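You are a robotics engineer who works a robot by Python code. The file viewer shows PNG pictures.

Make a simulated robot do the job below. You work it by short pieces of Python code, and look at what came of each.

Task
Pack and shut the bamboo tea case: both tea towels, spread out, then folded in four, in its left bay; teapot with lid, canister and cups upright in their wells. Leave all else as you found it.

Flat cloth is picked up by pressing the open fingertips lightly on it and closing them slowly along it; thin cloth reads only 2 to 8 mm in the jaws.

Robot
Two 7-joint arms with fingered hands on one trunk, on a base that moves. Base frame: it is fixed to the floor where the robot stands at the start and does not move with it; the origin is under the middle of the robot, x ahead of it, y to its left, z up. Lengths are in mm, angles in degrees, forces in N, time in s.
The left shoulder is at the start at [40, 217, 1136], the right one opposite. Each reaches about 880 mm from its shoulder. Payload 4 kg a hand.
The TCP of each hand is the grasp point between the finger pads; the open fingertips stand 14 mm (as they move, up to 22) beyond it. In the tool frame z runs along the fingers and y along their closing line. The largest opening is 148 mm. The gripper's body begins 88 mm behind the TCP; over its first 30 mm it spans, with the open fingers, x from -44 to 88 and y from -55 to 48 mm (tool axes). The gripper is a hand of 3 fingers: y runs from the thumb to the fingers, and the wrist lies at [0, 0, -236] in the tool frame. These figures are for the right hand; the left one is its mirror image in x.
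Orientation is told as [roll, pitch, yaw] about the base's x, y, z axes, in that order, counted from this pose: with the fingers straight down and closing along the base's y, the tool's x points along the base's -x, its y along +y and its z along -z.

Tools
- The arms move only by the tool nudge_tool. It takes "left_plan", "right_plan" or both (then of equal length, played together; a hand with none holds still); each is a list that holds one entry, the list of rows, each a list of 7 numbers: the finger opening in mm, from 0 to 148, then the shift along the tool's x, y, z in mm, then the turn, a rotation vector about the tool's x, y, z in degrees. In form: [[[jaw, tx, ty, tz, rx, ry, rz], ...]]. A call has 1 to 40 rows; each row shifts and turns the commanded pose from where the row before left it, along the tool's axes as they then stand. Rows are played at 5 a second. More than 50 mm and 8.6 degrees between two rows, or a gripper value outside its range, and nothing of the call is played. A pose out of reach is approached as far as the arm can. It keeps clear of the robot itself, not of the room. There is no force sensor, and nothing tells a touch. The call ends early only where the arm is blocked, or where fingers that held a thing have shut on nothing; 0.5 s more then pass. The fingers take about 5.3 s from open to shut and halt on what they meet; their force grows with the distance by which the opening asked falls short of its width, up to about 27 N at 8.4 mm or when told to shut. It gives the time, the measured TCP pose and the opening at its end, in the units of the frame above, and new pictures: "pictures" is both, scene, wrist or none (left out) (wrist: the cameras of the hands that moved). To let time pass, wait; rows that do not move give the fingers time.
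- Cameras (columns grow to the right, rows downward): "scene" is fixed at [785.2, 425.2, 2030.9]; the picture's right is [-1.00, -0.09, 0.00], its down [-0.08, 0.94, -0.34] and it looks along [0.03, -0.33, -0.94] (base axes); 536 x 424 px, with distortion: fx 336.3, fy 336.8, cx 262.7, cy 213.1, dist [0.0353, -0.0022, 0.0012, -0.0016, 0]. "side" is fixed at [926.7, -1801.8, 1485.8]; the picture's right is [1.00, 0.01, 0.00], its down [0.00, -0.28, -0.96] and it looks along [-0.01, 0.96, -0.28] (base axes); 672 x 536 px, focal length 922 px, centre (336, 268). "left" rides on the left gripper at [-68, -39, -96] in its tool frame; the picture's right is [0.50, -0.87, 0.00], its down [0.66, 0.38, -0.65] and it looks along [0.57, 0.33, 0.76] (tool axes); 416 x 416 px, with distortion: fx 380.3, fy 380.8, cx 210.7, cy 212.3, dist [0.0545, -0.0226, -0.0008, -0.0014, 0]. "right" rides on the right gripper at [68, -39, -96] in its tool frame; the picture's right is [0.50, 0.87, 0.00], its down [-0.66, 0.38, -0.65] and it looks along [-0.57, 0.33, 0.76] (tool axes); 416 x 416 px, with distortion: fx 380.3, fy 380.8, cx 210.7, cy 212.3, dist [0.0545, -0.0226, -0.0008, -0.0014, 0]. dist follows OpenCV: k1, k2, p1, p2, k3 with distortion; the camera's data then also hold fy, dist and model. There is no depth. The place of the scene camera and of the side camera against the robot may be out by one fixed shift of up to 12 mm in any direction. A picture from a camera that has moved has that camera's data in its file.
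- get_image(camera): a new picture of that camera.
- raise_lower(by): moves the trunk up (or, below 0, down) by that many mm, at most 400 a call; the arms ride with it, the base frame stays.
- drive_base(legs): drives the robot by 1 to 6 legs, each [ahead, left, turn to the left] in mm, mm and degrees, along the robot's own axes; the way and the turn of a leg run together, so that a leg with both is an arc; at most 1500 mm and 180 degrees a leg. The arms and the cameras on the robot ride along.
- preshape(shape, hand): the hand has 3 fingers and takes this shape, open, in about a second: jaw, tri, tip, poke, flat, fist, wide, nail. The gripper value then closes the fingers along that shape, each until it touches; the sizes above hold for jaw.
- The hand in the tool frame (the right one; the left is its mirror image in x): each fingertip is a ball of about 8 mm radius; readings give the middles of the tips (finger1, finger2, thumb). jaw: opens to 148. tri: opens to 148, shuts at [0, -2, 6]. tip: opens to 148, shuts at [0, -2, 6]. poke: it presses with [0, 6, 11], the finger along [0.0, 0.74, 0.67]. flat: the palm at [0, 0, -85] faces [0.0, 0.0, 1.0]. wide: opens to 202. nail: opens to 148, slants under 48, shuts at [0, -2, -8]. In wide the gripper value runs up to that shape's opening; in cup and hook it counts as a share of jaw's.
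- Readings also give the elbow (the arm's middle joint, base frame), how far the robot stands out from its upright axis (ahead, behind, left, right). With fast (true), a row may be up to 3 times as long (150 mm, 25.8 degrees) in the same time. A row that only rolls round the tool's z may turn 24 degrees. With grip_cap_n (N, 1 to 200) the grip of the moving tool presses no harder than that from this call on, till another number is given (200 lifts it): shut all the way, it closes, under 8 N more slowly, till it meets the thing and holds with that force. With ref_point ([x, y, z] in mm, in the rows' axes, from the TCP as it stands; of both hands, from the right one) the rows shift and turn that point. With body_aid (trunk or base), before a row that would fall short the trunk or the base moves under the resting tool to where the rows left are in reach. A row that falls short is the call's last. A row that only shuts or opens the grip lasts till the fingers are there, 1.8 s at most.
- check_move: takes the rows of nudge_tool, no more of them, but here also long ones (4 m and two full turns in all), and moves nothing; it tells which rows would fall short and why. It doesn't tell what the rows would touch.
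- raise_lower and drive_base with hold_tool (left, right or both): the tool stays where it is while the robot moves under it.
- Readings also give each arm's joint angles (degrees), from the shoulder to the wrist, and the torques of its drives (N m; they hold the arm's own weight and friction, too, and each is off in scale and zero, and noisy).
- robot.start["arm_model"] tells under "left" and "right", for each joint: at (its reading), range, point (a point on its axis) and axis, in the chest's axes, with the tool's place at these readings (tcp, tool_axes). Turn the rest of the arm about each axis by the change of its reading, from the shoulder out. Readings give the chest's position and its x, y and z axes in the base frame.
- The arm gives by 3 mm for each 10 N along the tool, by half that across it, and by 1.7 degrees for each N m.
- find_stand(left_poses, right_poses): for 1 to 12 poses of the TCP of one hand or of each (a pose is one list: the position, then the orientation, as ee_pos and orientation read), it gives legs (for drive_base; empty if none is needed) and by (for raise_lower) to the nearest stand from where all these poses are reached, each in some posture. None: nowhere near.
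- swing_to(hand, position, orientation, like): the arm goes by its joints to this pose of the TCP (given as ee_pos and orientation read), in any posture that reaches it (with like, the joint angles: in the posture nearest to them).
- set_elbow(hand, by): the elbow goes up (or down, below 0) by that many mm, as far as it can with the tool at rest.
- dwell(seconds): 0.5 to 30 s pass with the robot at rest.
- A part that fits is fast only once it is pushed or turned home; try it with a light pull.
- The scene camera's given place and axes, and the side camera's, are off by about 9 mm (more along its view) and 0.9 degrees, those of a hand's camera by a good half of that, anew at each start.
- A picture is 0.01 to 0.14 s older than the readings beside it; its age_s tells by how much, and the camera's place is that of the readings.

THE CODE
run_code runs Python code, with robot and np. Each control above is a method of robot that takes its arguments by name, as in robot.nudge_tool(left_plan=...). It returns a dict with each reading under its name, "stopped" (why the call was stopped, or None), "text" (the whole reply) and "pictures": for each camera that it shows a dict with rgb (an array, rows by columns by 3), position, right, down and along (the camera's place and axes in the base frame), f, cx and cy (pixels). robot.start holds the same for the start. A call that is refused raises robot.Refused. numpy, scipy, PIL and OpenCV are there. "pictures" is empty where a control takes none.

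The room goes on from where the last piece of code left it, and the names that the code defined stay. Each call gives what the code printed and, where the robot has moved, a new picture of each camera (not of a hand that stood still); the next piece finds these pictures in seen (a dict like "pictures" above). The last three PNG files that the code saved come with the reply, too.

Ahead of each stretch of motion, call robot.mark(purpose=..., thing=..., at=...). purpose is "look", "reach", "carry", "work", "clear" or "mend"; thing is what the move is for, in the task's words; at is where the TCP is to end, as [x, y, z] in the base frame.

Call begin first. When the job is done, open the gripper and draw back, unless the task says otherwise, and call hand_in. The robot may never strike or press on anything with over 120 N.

Request:
begin()

```text
The code runs in /workdir/runs/start0.
t: 0.0
left_ee_pos: [498.0, 371.8, 1011.4]
left_orientation: [0.0, 0.1, 0.0]
left_width: 148.0
left_shape: jaw
left_fingertips: [[-70.2, 40.9, 5.8], [71.0, 40.8, 5.8], [0.1, -81.7, 6.2]]
left_joint angles: [101.3, 57.2, -85.8, 92.4, -130.1, 129.8, -100.6]
left_joint torques: [13.89, -2.69, 4.85, -1.15, 0.02, 0.01, 0.03]
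left_elbow: [258.0, 507.0, 1182.0]
right_ee_pos: [492.2, -440.3, 1047.3]
right_orientation: [0.1, 0.1, -0.1]
right_width: 148.0
right_shape: jaw
right_fingertips: [[71.1, 41.1, 5.8], [-71.5, 40.6, 6.9], [0.0, -82.2, 6.1]]
right_joint angles: [113.8, 60.7, -98.3, 83.8, -126.9, 130.2, 66.5]
right_joint torques: [13.27, -7.75, 5.14, 0.07, 0.12, 0.0, 0.06]
right_elbow: [229.0, -520.0, 1215.0]
trunk travel left (down, up): [-307.0, 199.0]
robot x, y, heading: [2.3, -1.3, -0.1]
stands out: [590.0, 280.0, 580.0, 590.0]
chest position: [4.8, -0.2, 1135.3]
chest axes: [[1.0, 0.0, -0.0042], [0.0, 1.0, 0.0002], [0.0042, -0.0002, 1.0]]
at 0 s; pictures: scene, right, left, side
```

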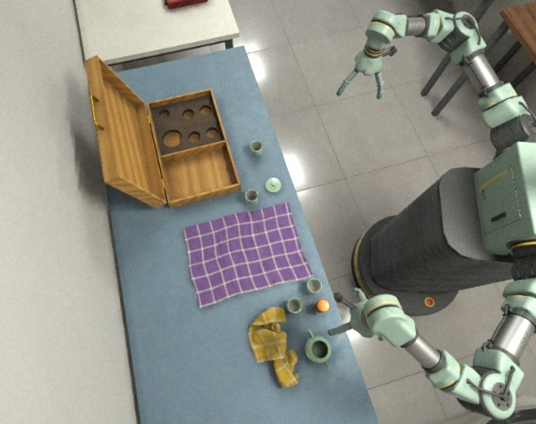

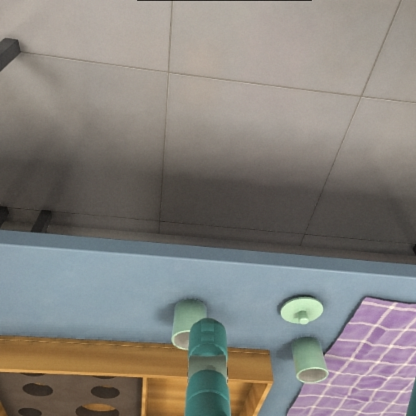

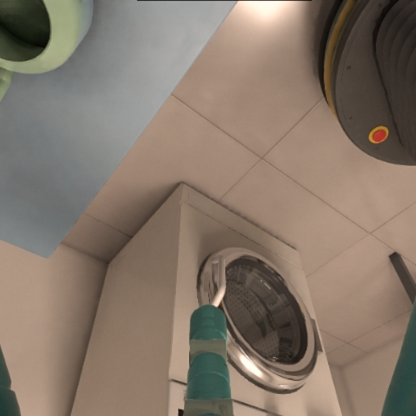

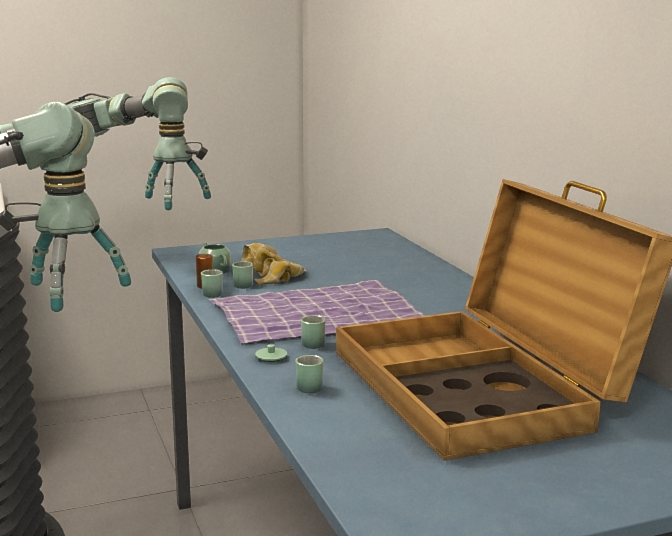

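```python
import numpy as np, cv2, os, json
from PIL import Image
print(os.getcwd())
S=robot.start
print(S.keys())
for k,v in S['pictures'].items():
    print(k,{a:(b if a!='rgb' else b.shape) for a,b in v.items()})
print(S['arm_model'])
def up(img,name,box=None,s=3):
    im=Image.fromarray(img)
    if box: im=im.crop(box)
    im=im.resize((int(im.width*s),int(im.height*s)),Image.LANCZOS); im.save(name); return name
P0=S['pictures']
up(P0['scene']['rgb'],'a.png',(70,20,390,424),3.5)
up(P0['side']['rgb'],'b.png',(140,160,672,480),2.8)
```

```text
/workdir/runs/start0
dict_keys(['stopped', 'text', 't', 'left_ee_pos', 'left_orientation', 'left_width', 'left_shape', 'left_fingertips', 'left_joint angles', 'left_joint torques', 'left_elbow', 'right_ee_pos', 'right_orientation', 'right_width', 'right_shape', 'right_fingertips', 'right_joint angles', 'right_joint torques', 'right_elbow', 'trunk travel left (down, up)', 'robot x, y, heading', 'stands out', 'chest position', 'chest axes', 'pictures', 'arm_model'])
scene {'position': array([ 785.2,  425.2, 2030.9]), 'right': array([-0.9959, -0.0899,  0.    ]), 'down': array([-0.0847,  0.9382, -0.3356]), 'along': array([ 0.0302, -0.3343, -0.942 ]), 'f': 336.3, 'cx': 262.7, 'cy': 213.1, 'fy': 336.8, 'dist': array([ 0.0353, -0.0022,  0.0012, -0.0016,  0.    ]), 'model': 'radial', 'age_s': 0.047, 'rgb': (424, 536, 3)}
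right {'position': array([ 424.1, -479.5, 1142.6]), 'right': array([-0.4996,  0.8662,  0.0013]), 'down': array([0.6567, 0.3778, 0.6527]), 'along': array([ 0.5649,  0.327 , -0.7577]), 'f': 380.3, 'cx': 210.7, 'cy': 212.3, 'fy': 380.8, 'dist': array([ 0.0545, -0.0226, -0.0008, -0.0014,  0.    ]), 'model': 'radial', 'age_s': 0.037, 'rgb': (416, 416, 3)}
left {'position': array([ 565.5,  332.4, 1106.8]), 'right': array([-0.4976, -0.8675,  0.0011]), 'down': array([-0.655 ,  0.3766,  0.6551]), 'along': array([-0.5686,  0.3253, -0.7555]), 'f': 380.3, 'cx': 210.7, 'cy': 212.3, 'fy': 380.8, 'dist': array([ 0.0545, -0.0226, -0.0008, -0.0014,  0.    ]), 'model': 'radial', 'age_s': 0.026, 'rgb': (416, 416, 3)}
side {'position': array([  926.7, -1801.8,  1485.8]), 'right': array([1.    , 0.0078, 0.    ]), 'down': array([ 0.0022, -0.2847, -0.9586]), 'along': array([-0.0075,  0.9586, -0.2847]), 'f': 921.9, 'cx': 336.0, 'cy': 268.0, 'age_s': 0.022, 'rgb': (536, 672, 3)}
{'left': {'at': [101.3, 57.19, -85.77, 92.45, -130.13, 129.8, -100.57], 'range': [[-66.0, 170.0], [-23.0, 147.0], [-147.0, 147.0], [2.0, 144.0], [-164.0, 164.0], [-164.0, 164.0], [-172.0, 172.0]], 'point': [[35.2, 146.6, 0.9], [35.2, 216.8, 0.9], [93.4, 308.9, 12.8], [253.4, 507.5, 47.7], [339.9, 480.9, 72.1], [487.9, 372.1, 116.6], [488.2, 372.2, 61.6]], 'axis': [[0.0, -1.0, 0.0002], [-0.2, 0.0002, 0.9798], [-0.5309, -0.8405, -0.1082], [0.2602, -0.0401, -0.9647], [-0.7831, 0.5757, -0.2352], [-0.1629, 0.851, 0.4992], [-0.0069, -0.0001, 1.0]], 'slides': [False, False, False, False, False, False, False], 'tcp': [489.5, 372.2, -119.1], 'tool_axes': [[-1.0, -0.0008, -0.0069], [-0.0008, 1.0, 0.0001], [0.0069, 0.0001, -1.0]]}, 'right': {'at': [113.84, 60.69, -98.29, 83.83, -126.89, 130.22, 66.52], 'range': [[-66.0, 170.0], [-23.0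, 147.0], [-147.0, 147.0], [2.0, 144.0], [-164.0, 164.0], [-164.0, 164.0], [-172.0, 172.0]], 'point': [[35.2, -146.2, 1.0], [35.2, -216.3, 1.0], [84.2, -311.9, 22.9], [223.9, -520.2, 80.7], [313.6, -513.4, 107.3], [481.7, -440.0, 152.7], [482.1, -440.0, 97.7]], 'axis': [[0.0, -1.0, 0.0002], [0.408, -0.0002, -0.913], [0.447, -0.8719, 0.1999], [-0.289, 0.0708, 0.9547], [0.8897, 0.3881, 0.2405], [0.3504, 0.7937, -0.4972], [0.0071, 0.0006, -1.0]], 'slides': [False, False, False, False, False, False, False], 'tcp': [483.4, -439.9, -82.9], 'tool_axes': [[-1.0, 0.0024, -0.0071], [0.0024, 1.0, 0.0006], [0.0071, 0.0006, -1.0]]}}
at 0 s; pictures: a.png, b.png
```

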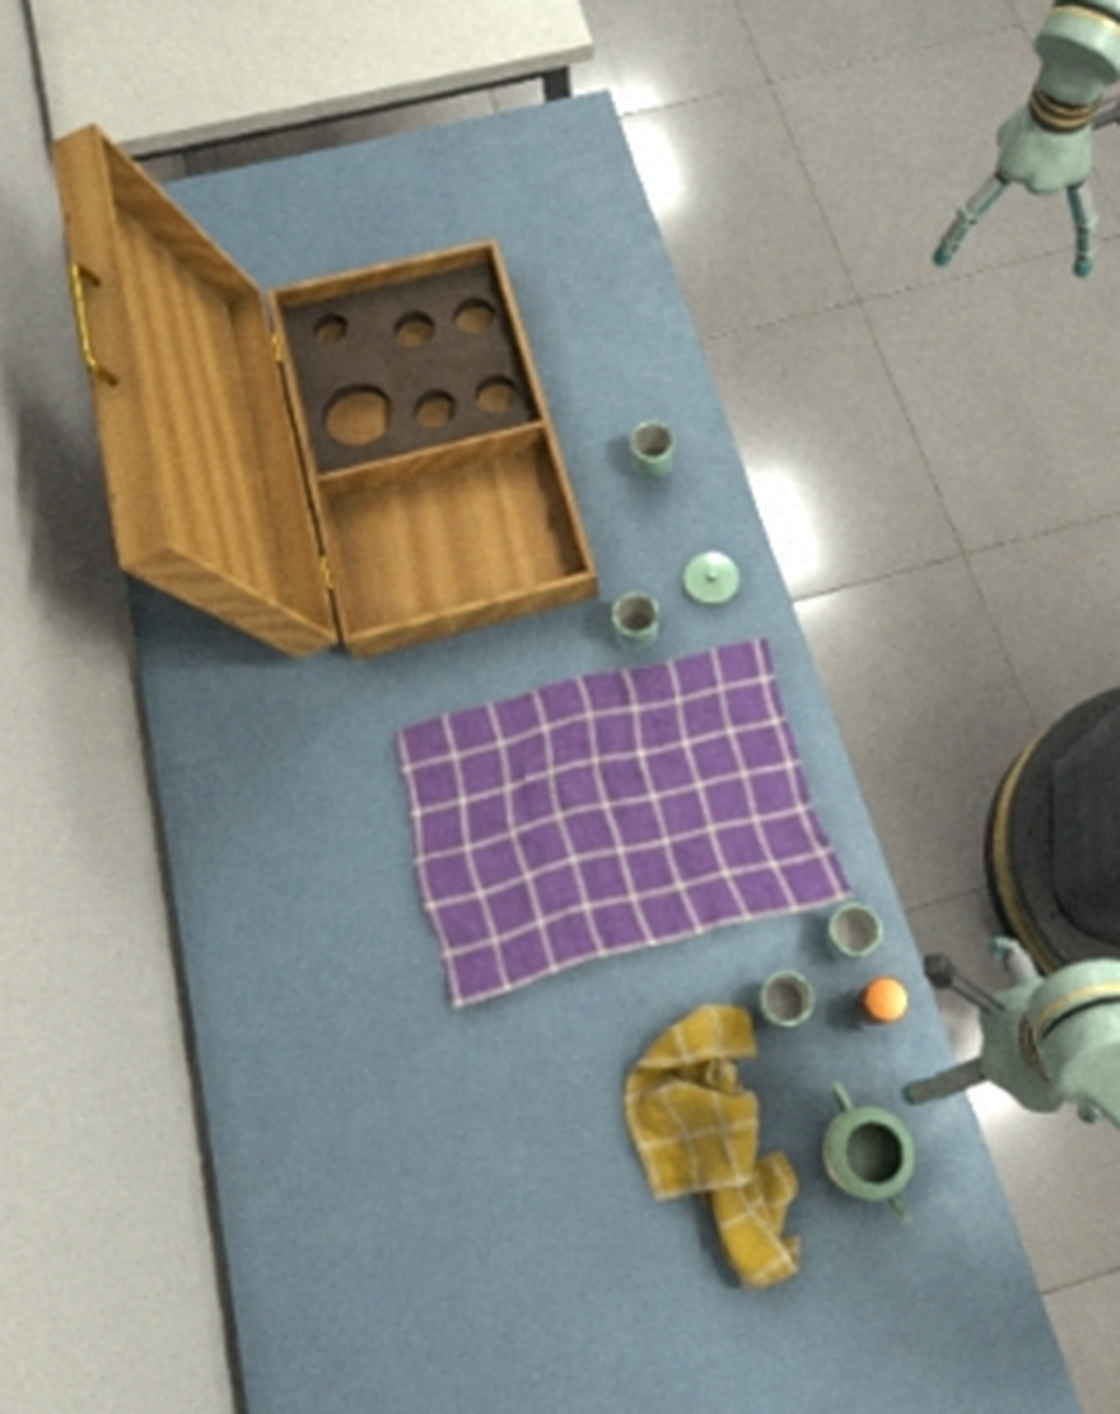

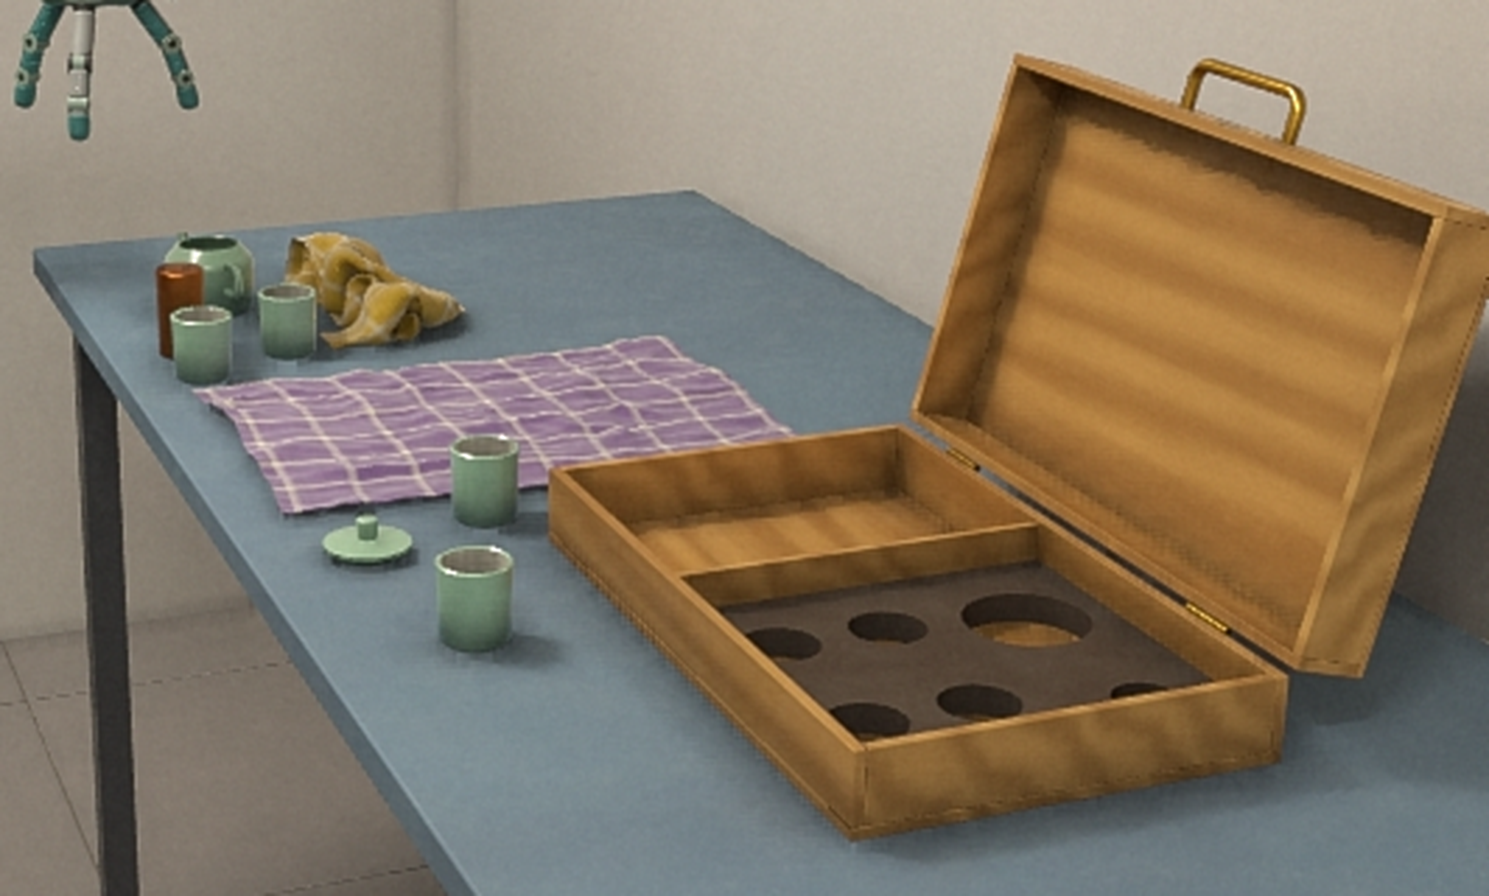

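```python
from scipy.spatial.transform import Rotation as Rot
from scipy.optimize import least_squares
def camK(c):
    return np.array([[c['f'],0,c['cx']],[0,c.get('fy',c['f']),c['cy']],[0,0,1.]]), np.array(c.get('dist',np.zeros(5)),float)
def camR(c):
    R=np.array([c['right'],c['down'],c['along']],float)
    U,_,Vt=np.linalg.svd(R); return U@Vt
def ray(c,uv):
    K,D=camK(c)
    p=cv2.undistortPoints(np.array(uv,float).reshape(-1,1,2),K,D).reshape(-1,2)
    d=np.c_[p,np.ones(len(p))]@camR(c)
    d/=np.linalg.norm(d,axis=1)[:,None]
    return d if np.ndim(uv)>1 else d[0]
def proj(c,P):
    K,D=camK(c)
    Q=(np.array(P,float).reshape(-1,3)-np.array(c['position']))@camR(c).T
    uv=cv2.projectPoints(Q,np.zeros(3),np.zeros(3),K,D)[0].reshape(-1,2)
    return uv if np.ndim(P)>1 else uv[0]
def onz(c,uv,z):
    d=ray(c,uv); o=np.array(c['position'],float)
    if d.ndim==1: return o+d*(z-o[2])/d[2]
    return o+d*((z-o[2])/d[:,2])[:,None]
def tri(*obs):
    A=np.zeros((3,3));b=np.zeros(3)
    for c,uv in obs:
        d=ray(c,uv);M=np.eye(3)-np.outer(d,d);A+=M;b+=M@np.array(c['position'])
    p=np.linalg.solve(A,b)
    return p,[np.round(proj(c,p)-np.array(uv),1) for c,uv in obs]
def avg(cam,n=8):
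    ims=[];
    for i in range(n):
        r=robot.get_image(camera=cam); c=r['pictures'][cam] if 'pictures' in r else r
        ims.append(c['rgb'].astype(float))
    c=dict(c); c['rgb']=np.clip(np.mean(ims,0)+.5,0,255).astype(np.uint8); return c
def grid(img,name,box,s,step=10):
    im=Image.fromarray(img).crop(box); im=im.resize((int(im.width*s),int(im.height*s)),Image.BICUBIC)
    a=np.array(im).copy()
    for x in range((box[0]//step+1)*step,box[2],step):
        X=int((x-box[0]+.5)*s); cv2.line(a,(X,0),(X,8),(255,0,0),1); cv2.putText(a,str(x),(X-12,20),0,.35,(255,0,0),1)
    for y in range((box[1]//step+1)*step,box[3],step):
        Y=int((y-box[1]+.5)*s); cv2.line(a,(0,Y),(8,Y),(255,0,0),1); cv2.putText(a,str(y),(10,Y+4),0,.35,(255,0,0),1)
    Image.fromarray(a).save(name)
r=robot.get_image(camera='scene'); print(r.keys(), r.get('t'))
sc0=avg('scene'); sd0=avg('side'); rc0=avg('right'); lc0=avg('left')
A=lambda x,y:((x+.5)/3.5-.5+70,(y+.5)/3.5-.5+20)
B=lambda x,y:((x+.5)/2.8-.5+140,(y+.5)/2.8-.5+160)
pairs={'case FL top':((597,575),(551,468)),'case FR top':((494,242),(862,750)),'case BR top':((270,291),(1287,674)),'case BL top':((343,642),(900,426)),
'lid top L':((163,549),(1018,54)),'lid top R':((95,125),(1445,210)),'cupA':((652,440),(474,560)),'cupB':((636,611),(485,447)),'cupC':((855,928),(201,316)),'cupD':((787,997),(288,293)),'can':((886,999),(180,268)),'knob':((712,574),(367,518)),'pot':((875,1153),(208,243)),
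'towel FR':((768,639),(283,514)),'towel BL':((455,1005),(662,336)),'towel FL':((853,897),(193,391))}
for k,(a,b) in pairs.items():
    p,e=tri((sc0,A(*a)),(sd0,B(*b))); print(k,p.round(1),e)
```

```text
dict_keys(['stopped', 'text', 'taken', 'pictures']) None
case FL top [916.5 -99.9 860.1] [array([0.6, 0. ]), array([ 1.1, -0.1])]
case FR top [1089.  -528.5  856.3] [array([0.7, 0.2]), array([ 2. , -0.5])]
case BR top [1343.4 -431.4  857.5] [array([0.5, 0.2]), array([ 1.2, -0.5])]
case BL top [1175.1    1.6  857.5] [array([1.1, 0.2]), array([ 1.9, -0.6])]
lid top L [1250.4   30.9 1129.9] [array([0.5, 0.2]), array([ 0.7, -0.3])]
lid top R [1416.5 -404.1 1127.4] [array([0.7, 0.4]), array([ 1.2, -0.8])]
cupA [ 870.8 -271.9  861. ] [array([1.1, 0.1]), array([ 2.4, -0.1])]
cupB [869.4 -61.  861.6] [array([0.7, 0. ]), array([ 1.3, -0.1])]
cupC [622.5 253.5 863.4] [array([ 0.7, -0. ]), array([1. , 0.1])]
cupD [686.2 324.4 863. ] [array([ 0.3, -0. ]), array([0.4, 0. ])]
can [595.3 319.6 886.3] [array([ 0.4, -0. ]), array([0.5, 0.1])]
knob [ 790.4 -125.7  832. ] [array([1., 0.]), array([2., 0.])]
pot [600.  453.7 872.1] [array([ 0.2, -0. ]), array([0.2, 0. ])]
towel FR [723.4 -62.4 810.1] [array([ 0.7, -0. ]), array([1.3, 0.1])]
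towel BL [1009.6  357.   815.3] [array([0.4, 0. ]), array([ 0.6, -0.1])]
towel FL [618.8 214.6 810.6] [array([ 0.5, -0. ]), array([0.8, 0.1])]
at 0 s; pictures: none, as the robot has not moved
```

```python
grid(rc0['rgb'],'a.png',(0,200,416,416),3.5,20)
grid(sd0['rgb'],'b.png',(0,60,330,330),4,20)
grid(sc0['rgb'],'c.png',(230,260,400,400),7,10)
```

```text
at 0 s; pictures: a.png, b.png, c.png
```

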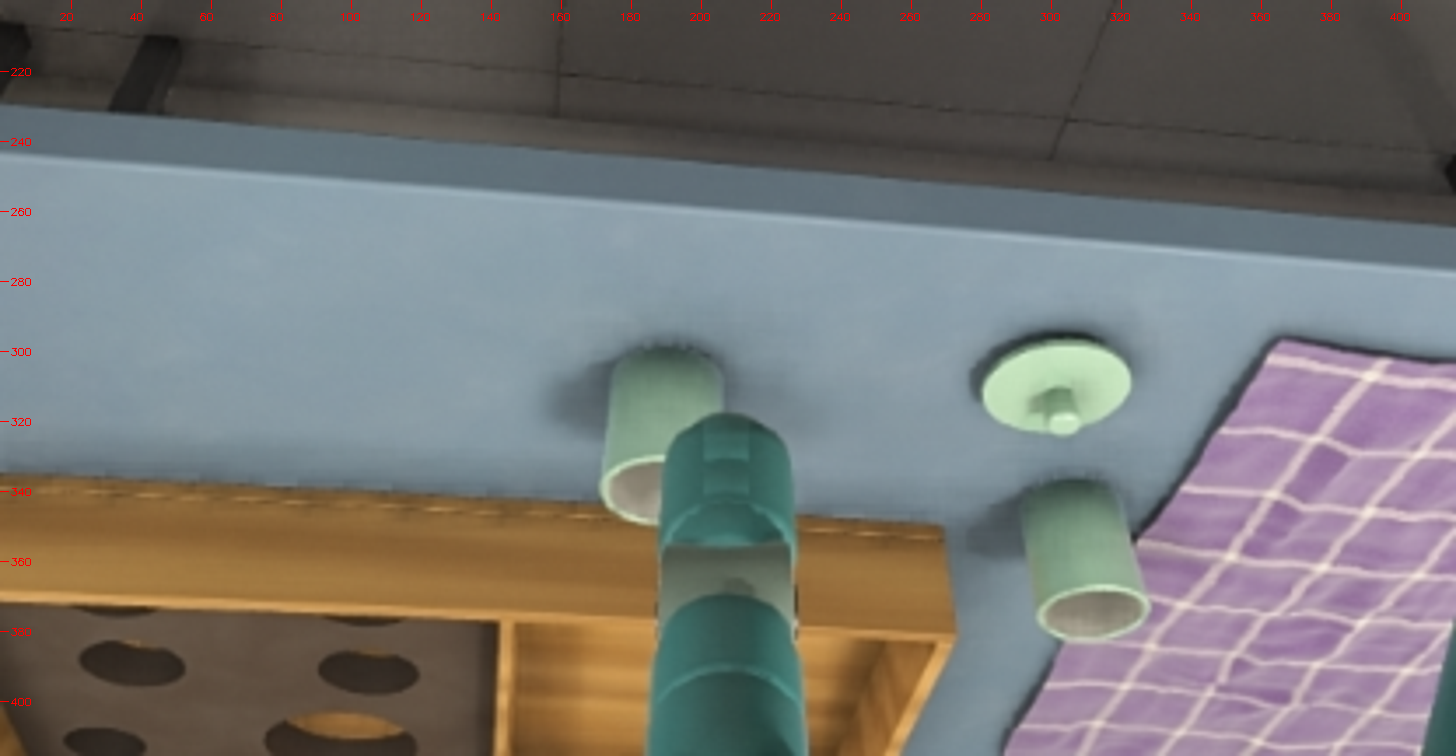

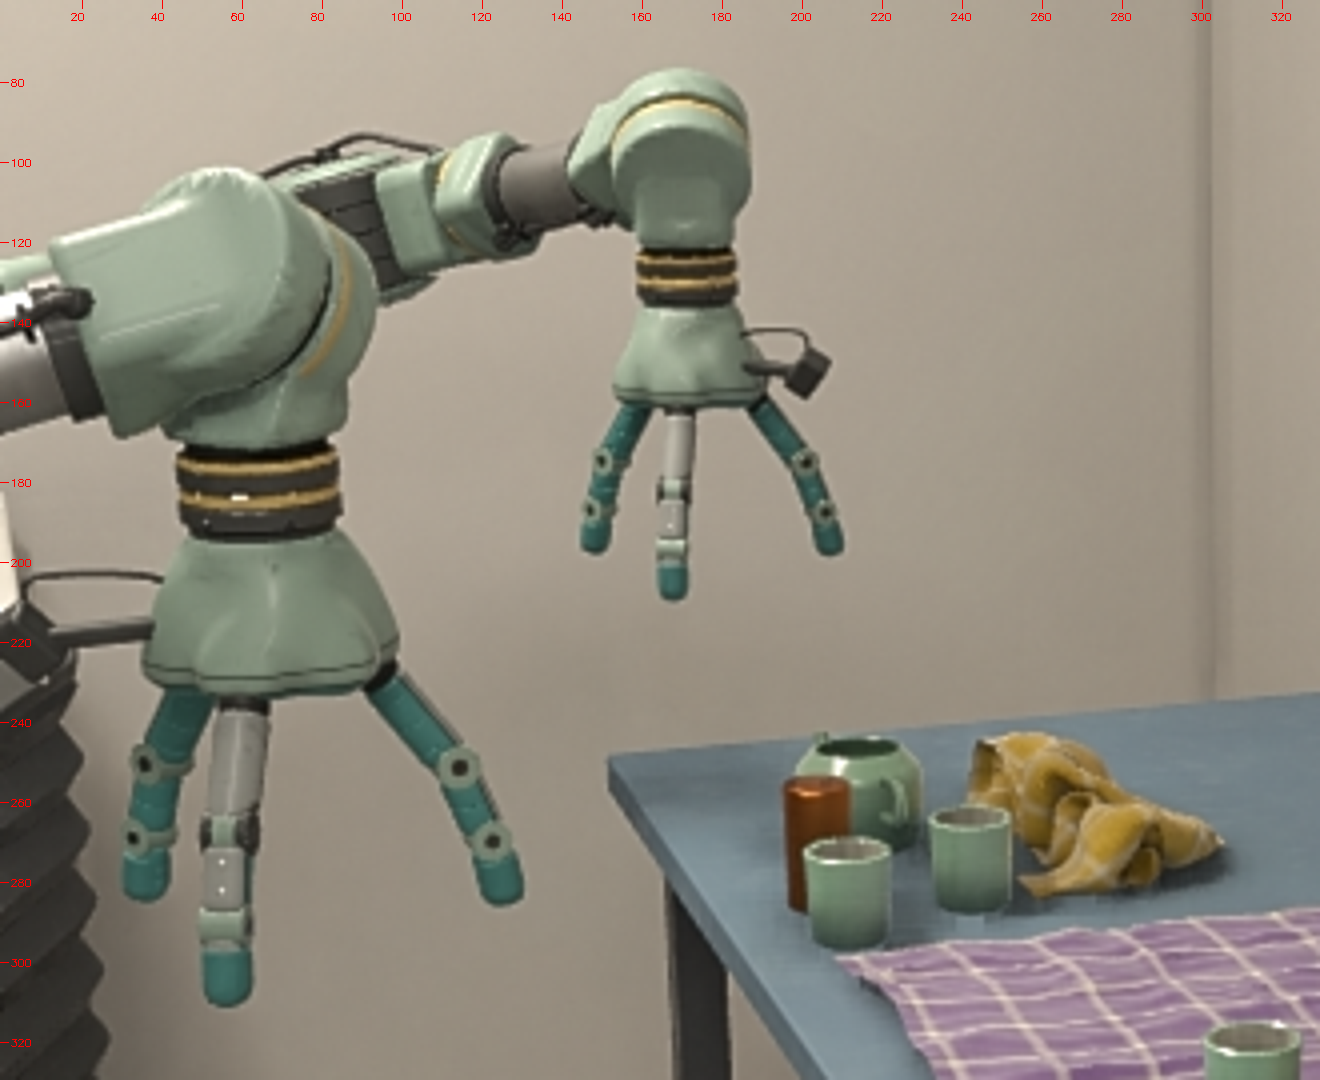

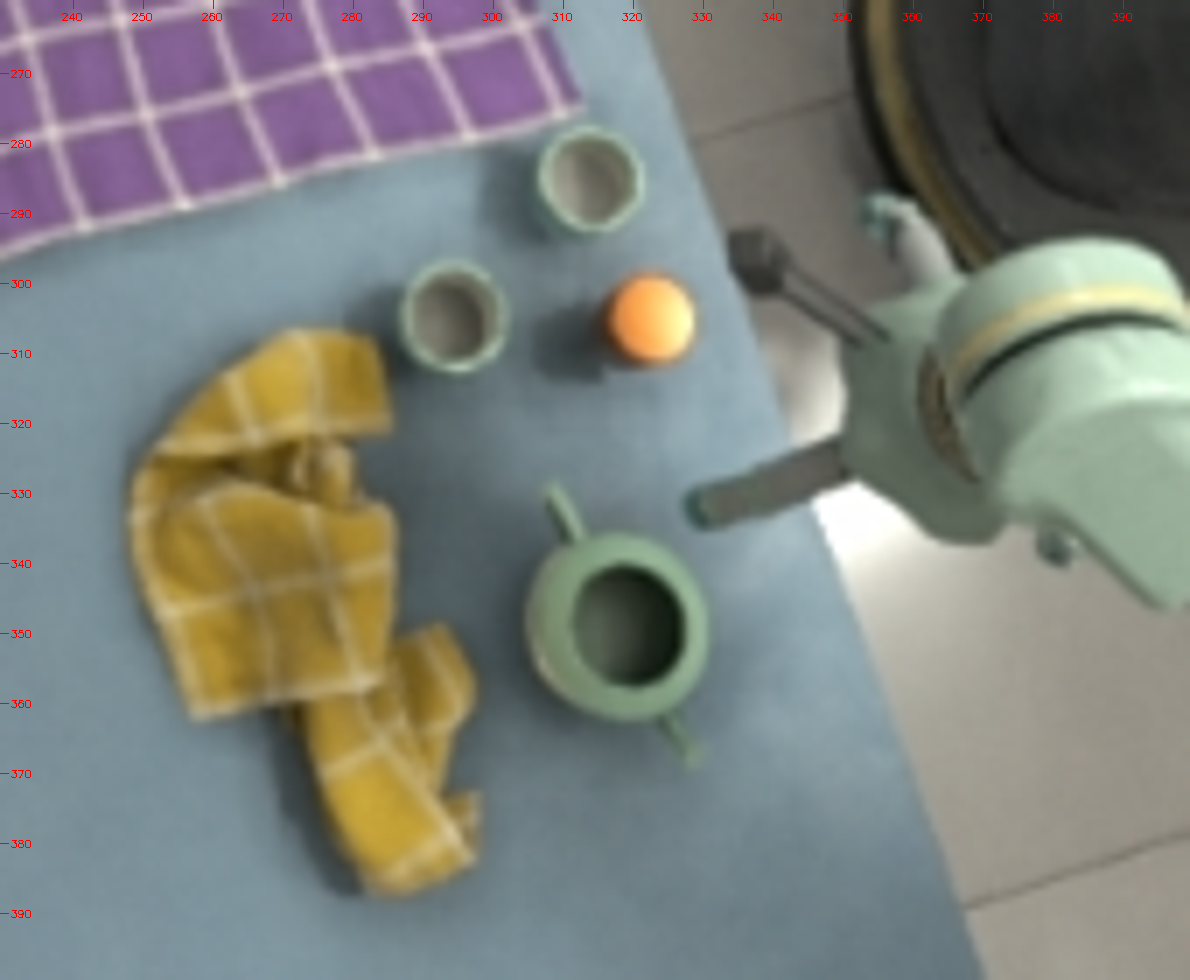

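```python
R0=np.diag([-1.,1,-1])
def o2R(o): return Rot.from_euler('xyz',o,degrees=True).as_matrix()@R0
def R2o(R): return Rot.from_matrix(R@R0.T).as_euler('xyz',degrees=True)
def tips(st,h):
    return np.array(st[h+'_ee_pos'])+np.array(st[h+'_fingertips'])@o2R(st[h+'_orientation']).T
for h in('left','right'):
    T=tips(S,h); print(h,T.round(1),proj(sd0,T).round(1),proj(sc0,T).round(1),sep='\n')
print(proj(rc0,tips(S,'right')),proj(lc0,tips(S,'left')))
grid(sc0['rgb'],'a.png',(320,50,410,120),10,10)
grid(sc0['rgb'],'b.png',(135,80,300,220),8,10)
grid(sd0['rgb'],'c.png',(240,290,620,470),4,20)
```

```text
left
[[ 568.2  412.7 1005.5]
 [ 427.   412.6 1005.7]
 [ 497.9  290.1 1005.2]]
[[197.  198.4]
 [139.5 198.2]
 [158.8 209.6]]
[[338.9 336.6]
 [389.2 341.8]
 [363.1 294.8]]
right
[[ 421.2 -399.1 1041.7]
 [ 563.8 -399.8 1040.3]
 [ 492.  -522.5 1041.1]]
[[ 26.9 283.8]
 [115.8 284.9]
 [ 47.3 309.6]]
[[386.1  96.9]
 [345.4  94.2]
 [365.6  67.6]]
[[483.92247355  67.84067486]
 [208.79783773 327.75399442]
 [-65.0257048   65.58549162]] [[-64.47699328  65.41352853]
 [209.06619806 327.73459451]
 [479.87911637  65.30635814]]
at 0 s; pictures: a.png, b.png, c.png
```

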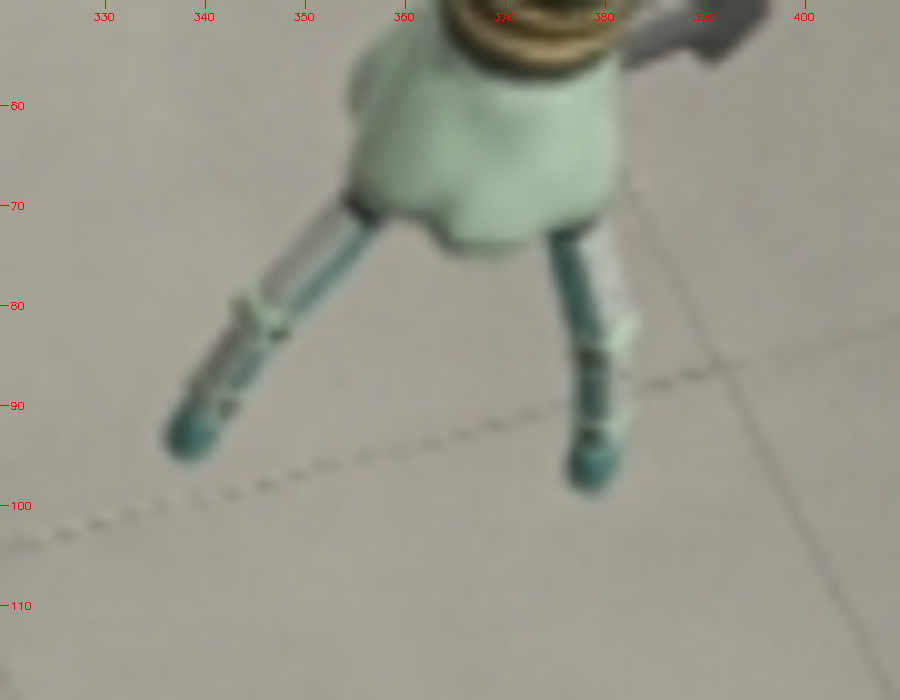

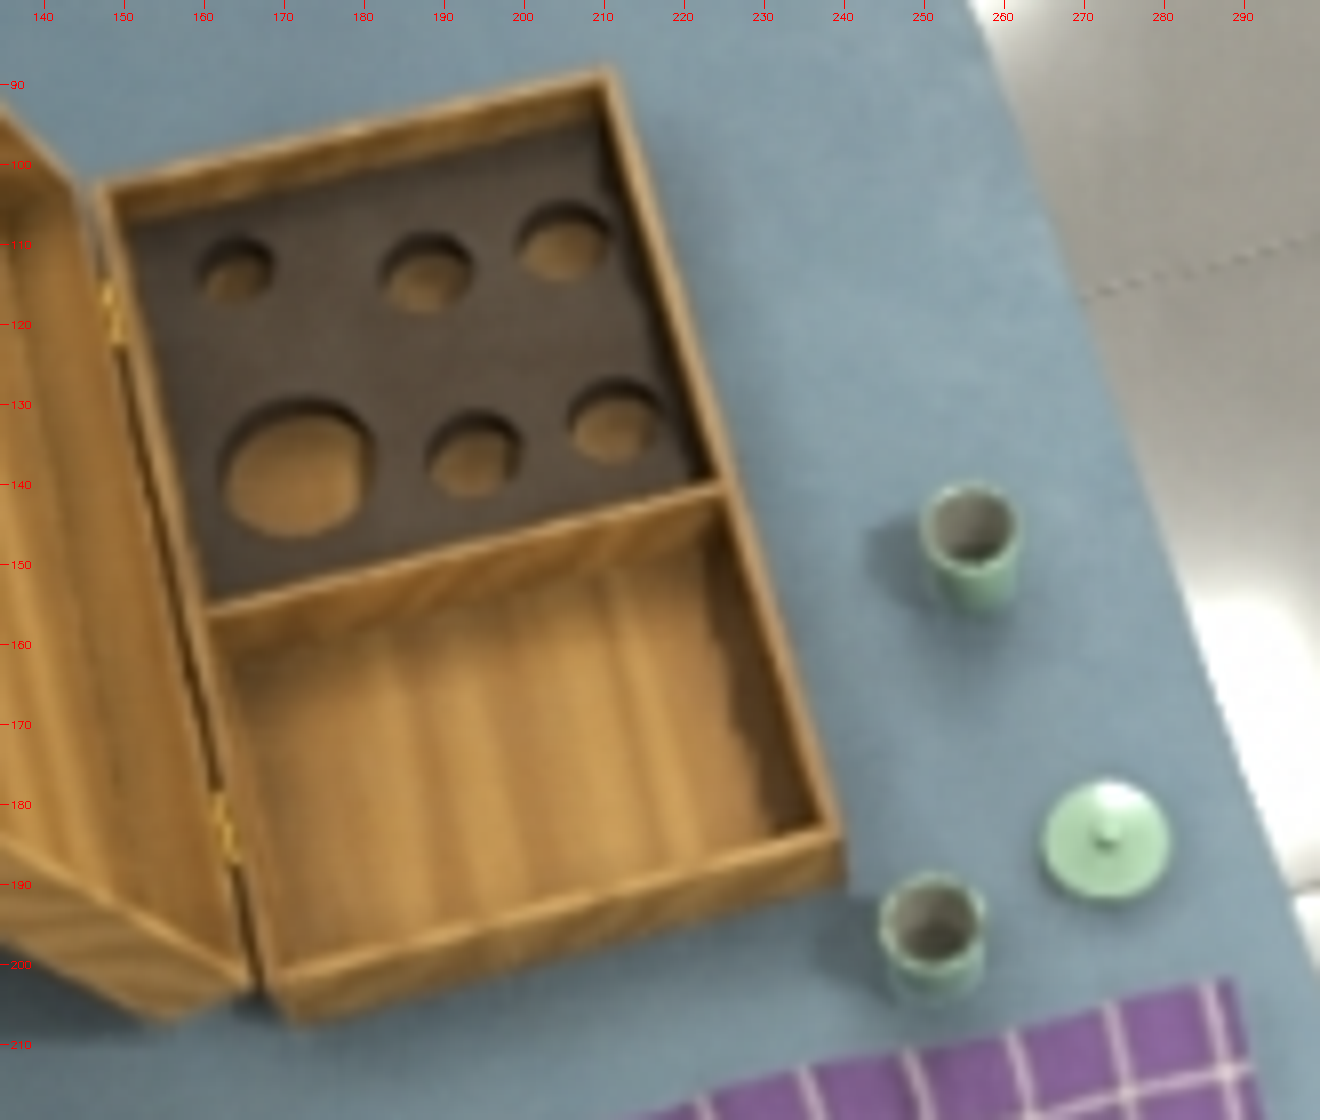

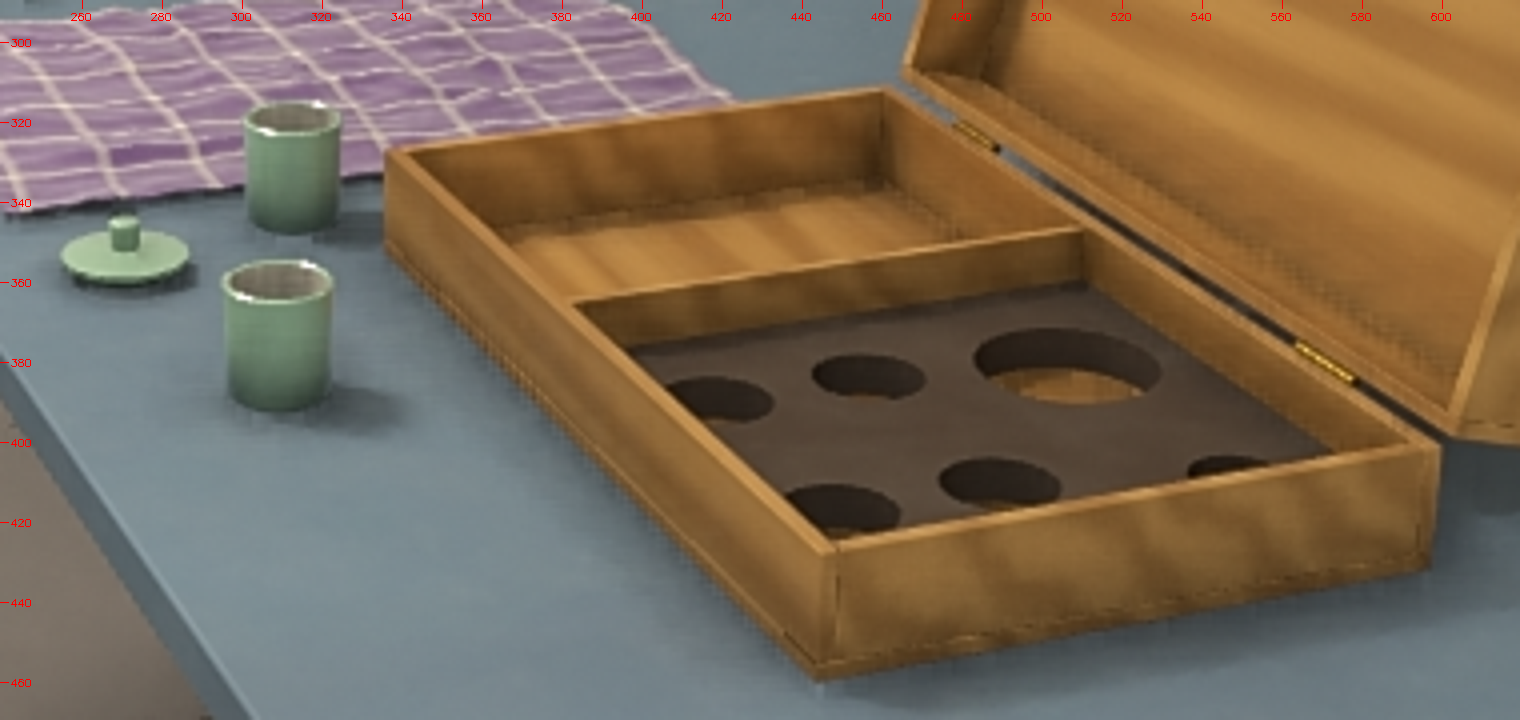

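```python
CORR={k:np.zeros(6) for k in('scene','side','left','right')}
def fix(c,name,x=None):
    x=CORR[name] if x is None else x
    R=camR(c); d=dict(c)
    d['position']=np.array(c['position'])+x[:3]@R
    R2=Rot.from_rotvec(np.radians(x[3:])).as_matrix()@R
    d['right'],d['down'],d['along']=R2
    return d
px=lambda box,s:(lambda x,y:((x+.5)/s-.5+box[0],(y+.5)/s-.5+box[1]))
a_=px((135,80),8); c_=px((240,290),4); r_=px((0,200),3.5); s_=px((0,60),4); t_=px((230,260),7); h_=px((320,50),10)
TL=tips(S,'left');TR=tips(S,'right')
KN=[('side',sd0,s_(829,538),TL[0],.7),('side',sd0,s_(595,537),TL[1],.7),('side',sd0,s_(673,584),TL[2],.7),
('side',sd0,s_(145,877),TR[0],.7),('side',sd0,s_(501,882),TR[1],.7),('side',sd0,s_(227,980),TR[2],.7),
('scene',sc0,h_(592,467),TR[0],.5),('scene',sc0,h_(189,436),TR[1],.5),('scene',sc0,t_(706,508),TL[0],.5),('scene',sc0,t_(1056,546),TL[1],.5),('scene',sc0,t_(878,214),TL[2],.6)]
OB={ # name: list of (cam name, cam, uv, sigma)
'FL':[('scene',sc0,a_(839,833)),('side',sd0,c_(386,150)),('right',rc0,r_(957,636))],
'FR':[('scene',sc0,a_(609,68)),('side',sd0,c_(832,552))],
'BR':[('scene',sc0,a_(96,184)),('side',sd0,c_(1441,446))],
'BL':[('scene',sc0,a_(275,990)),('side',sd0,c_(888,86))],
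'cupA':[('scene',sc0,a_(970,525)),('side',sd0,c_(278,281))],
'cupB':[('scene',sc0,a_(932,919)),('side',sd0,c_(293,117)),('right',rc0,r_(1092,612))],
'cupC':[('scene',sc0,t_(591,180)),('side',sd0,s_(847,850))],
'cupD':[('scene',sc0,t_(455,317)),('side',sd0,s_(970,817))],
'can':[('scene',sc0,t_(652,319)),('side',sd0,s_(817,785))],
'pot':[('scene',sc0,t_(629,625)),('side',sd0,s_(858,746))],
'knob':[('scene',sc0,a_(1108,828)),('side',sd0,c_(124,220)),('right',rc0,r_(1064,421))],
'wP':[('scene',sc0,a_(298,467)),('side',sd0,c_(1067,366))],
'w1':[('scene',sc0,a_(474,454)),('side',sd0,c_(868,377)),('right',rc0,r_(368,672))],
'w2':[('scene',sc0,a_(615,420)),('side',sd0,c_(716,399))],
'w3':[('scene',sc0,a_(427,272)),('side',sd0,c_(999,483)),('right',rc0,r_(132,663))],
'w4':[('scene',sc0,a_(564,241)),('side',sd0,c_(838,511))],
'wC':[('scene',sc0,a_(235,270)),('right',rc0,r_(104,745))],
'twFR':[('scene',sc0,a_(1233,979)),('side',sd0,c_(8,212)),('right',rc0,r_(1280,339))],
'lidTL':[('scene',sc0,A(163,549)),('side',sd0,B(1018,54))],
}
SAME=[['FL','FR','BR','BL'],['cupA','cupB','cupC','cupD'],['wP','w1','w2','w3','w4','wC']]
PT={}
def bundle():
    names=list(OB); cams=list(CORR)
    x0=np.r_[np.concatenate([CORR[c] for c in cams]),np.concatenate([PT[n] if n in PT else tri(*[(o[1],o[2]) for o in OB[n]])[0] for n in names])]
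    def res(x):
        C={c:x[6*i:6*i+6] for i,c in enumerate(cams)}; P={n:x[24+3*i:27+3*i] for i,n in enumerate(names)}
        r=[]
        for c in cams:
            sp,sr=((8,8,10),.7) if c in('scene','side') else ((3,3,4),.45)
            r+=list(C[c][:3]/sp)+list(C[c][3:]/sr)
        for cn,c,uv,p,s in KN: r+=list((proj(fix(c,cn,C[cn]),p)-uv)/s)
        for n in names:
            for o in OB[n]: r+=list((proj(fix(o[1],o[0],C[o[0]]),P[n])-o[2])/(o[3] if len(o)>3 else (.35 if o[0]=='scene' else .6)))
        for g in SAME:
            z=np.array([P[n][2] for n in g]); r+=list((z-z.mean())/.4)
        return np.array(r)
    s=least_squares(res,x0,loss='soft_l1',x_scale='jac')
    for i,c in enumerate(cams): CORR[c]=s.x[6*i:6*i+6]
    for i,n in enumerate(names): PT[n]=s.x[24+3*i:27+3*i]
    print('cost',s.cost,len(s.fun),np.abs(s.fun).max())
    for c in cams: print(c,CORR[c].round(2))
bundle()
for n in PT: print(n,PT[n].round(1))
sc=fix(sc0,'scene'); sd=fix(sd0,'side')
for k,(a,b) in {'FRbot':((None),c_(820,679)),'FLbot':(None,c_(386,246)),'BRbot':(None,c_(1430,568))}.items():
    p=PT[k[:2]]; zs=np.arange(780,830,.25); e=np.linalg.norm(proj(sd,np.c_[np.tile(p[:2],(len(zs),1)),zs])-b,axis=1); print(k,zs[e.argmin()],e.min())
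e=PT['BL']-PT['FL']+PT['BR']-PT['FR']; f=PT['FL']-PT['FR']+PT['BL']-PT['BR']; print(np.degrees(np.arctan2(e[1],e[0])),np.degrees(np.arctan2(f[1],f[0]))-90,np.linalg.norm(e)/2,np.linalg.norm(f)/2)
```

```text
cost 15.863303964534403 148 2.02019886274453
scene [13.78 16.16 -6.59 -0.33 -0.43  0.2 ]
side [-0.22  1.67  1.8   0.13  0.54  0.37]
left [ 0. -0.  0. -0.  0.  0.]
right [ 0.67 -1.27 -3.46 -0.34  0.06 -0.89]
FL [897.7 -95.9 852.4]
FR [1073.5 -530.8  852.4]
BR [1328.3 -429.8  852.3]
BL [1153.8    7.6  852.2]
cupA [ 852.3 -271.1  853.4]
cupB [849.6 -56.1 853.4]
cupC [598.2 261.7 853.4]
cupD [661.6 332.9 853.4]
can [570.4 327.1 873.9]
pot [575.1 461.9 861.3]
knob [ 770.4 -125.8  824.5]
wP [1202.2 -289.   825.4]
w1 [1113.  -305.1  825.5]
w2 [1044.3 -331.9  825.6]
w3 [1155.2 -412.1  825.6]
w4 [1086.4 -439.3  825.6]
wC [1256.1 -402.8  825.6]
twFR [704.7 -60.1 802.6]
lidTL [1232.3   38.6 1123.8]
FRbot 799.25 1.3698652783735155
FLbot 800.75 0.20601563594311612
BRbot 798.5 0.42293989266770243
21.812965256270225 21.876459453648877 275.2088470478423 469.9904806056173
at 0 s; pictures: none, as the robot has not moved
```

```python
TH=21.85; ZT=800.
RT=Rot.from_euler('z',TH,degrees=True).as_matrix()
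def W(u,v=None,z=None):
    p=np.array(u,float) if v is None else np.array([u,v,z],float)
    return p@RT.T
def T(p): return np.array(p,float)@RT
def top(c,name,u0,u1,v0,v1,z=ZT,s=1.,step=50,marks=(),ret=False):
    # picture: up = +u, left = +v
    us=np.arange(u1,u0,-1/s); vs=np.arange(v1,v0,-1/s)
    U,V=np.meshgrid(us,vs,indexing='ij')
    P=W(np.c_[U.ravel(),V.ravel(),np.full(U.size,z)])
    Q=(P-np.array(c['position']))@camR(c).T
    K,D=camK(c); x=Q[:,0]/Q[:,2];y=Q[:,1]/Q[:,2];r2=x*x+y*y
    k=1+D[0]*r2+D[1]*r2**2; xd=x*k+2*D[2]*x*y+D[3]*(r2+2*x*x); yd=y*k+D[2]*(r2+2*y*y)+2*D[3]*x*y
    mx=(K[0,0]*xd+K[0,2]);my=(K[1,1]*yd+K[1,2]); bad=(Q[:,2]<=1)|(r2>2); mx[bad]=-10
    a=cv2.remap(c['rgb'],mx.reshape(U.shape).astype('f4'),my.reshape(U.shape).astype('f4'),cv2.INTER_CUBIC)
    if ret: return a,us,vs
    b=a.copy()
    for u in np.arange(np.ceil(u0/step)*step,u1,step):
        Y=int(round((u1-u)*s)); cv2.line(b,(0,Y),(b.shape[1],Y),(255,255,255),1)
    for v in np.arange(np.ceil(v0/step)*step,v1,step):
        X=int(round((v1-v)*s)); cv2.line(b,(X,0),(X,b.shape[0]),(255,255,255),1)
    a=(a*.8+b*.2).astype(np.uint8)
    for u in np.arange(np.ceil(u0/step)*step,u1,step): cv2.putText(a,'%d'%u,(2,int((u1-u)*s)+4),0,.4,(255,0,0),1)
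    for v in np.arange(np.ceil(v0/step)*step,v1,step): cv2.putText(a,'%d'%v,(int((v1-v)*s)-14,12),0,.4,(255,0,0),1)
    for m in marks:
        cv2.circle(a,(int(round((v1-m[1])*s*8)),int(round((u1-m[0])*s*8))),int((m[2] if len(m)>2 else 1.5)*s*8),(255,0,0),1,cv2.LINE_AA,3)
    if name: Image.fromarray(a).save(name)
    return a
for n in PT: print(n,T(PT[n]).round(1))
top(sc,'a.png',500,1450,-1150,750,s=.85)
top(sc,'b.png',750,1130,-950,-380,z=825.6,s=2.4);
top(sc,'c.png',560,1150,-420,420,z=803,s=1.7);
print(T([2.3,-1.3,0]))
```

```text
FL [ 797.5 -423.1  852.4]
FR [ 798.8 -892.2  852.4]
BR [1072.9 -893.3  852.3]
BL [1073.8 -422.4  852.2]
cupA [ 690.2 -568.9  853.4]
cupB [ 767.7 -368.3  853.4]
cupC [652.6  20.3 853.4]
cupD [738.   62.7 853.4]
can [651.1  91.3 873.9]
pot [705.7 214.6 861.3]
knob [ 668.3 -403.5  824.5]
wP [1008.3 -715.6  825.4]
w1 [ 919.5 -697.5  825.5]
w2 [ 845.7 -696.7  825.6]
w3 [ 918.8 -812.4  825.6]
w4 [ 844.8 -812.1  825.6]
wC [1015.9 -841.3  825.6]
twFR [ 631.7 -318.1  802.6]
lidTL [1158.2 -422.8 1123.8]
[ 1.65093987 -2.0626191   0.        ]
at 0 s; pictures: a.png, b.png, c.png
```

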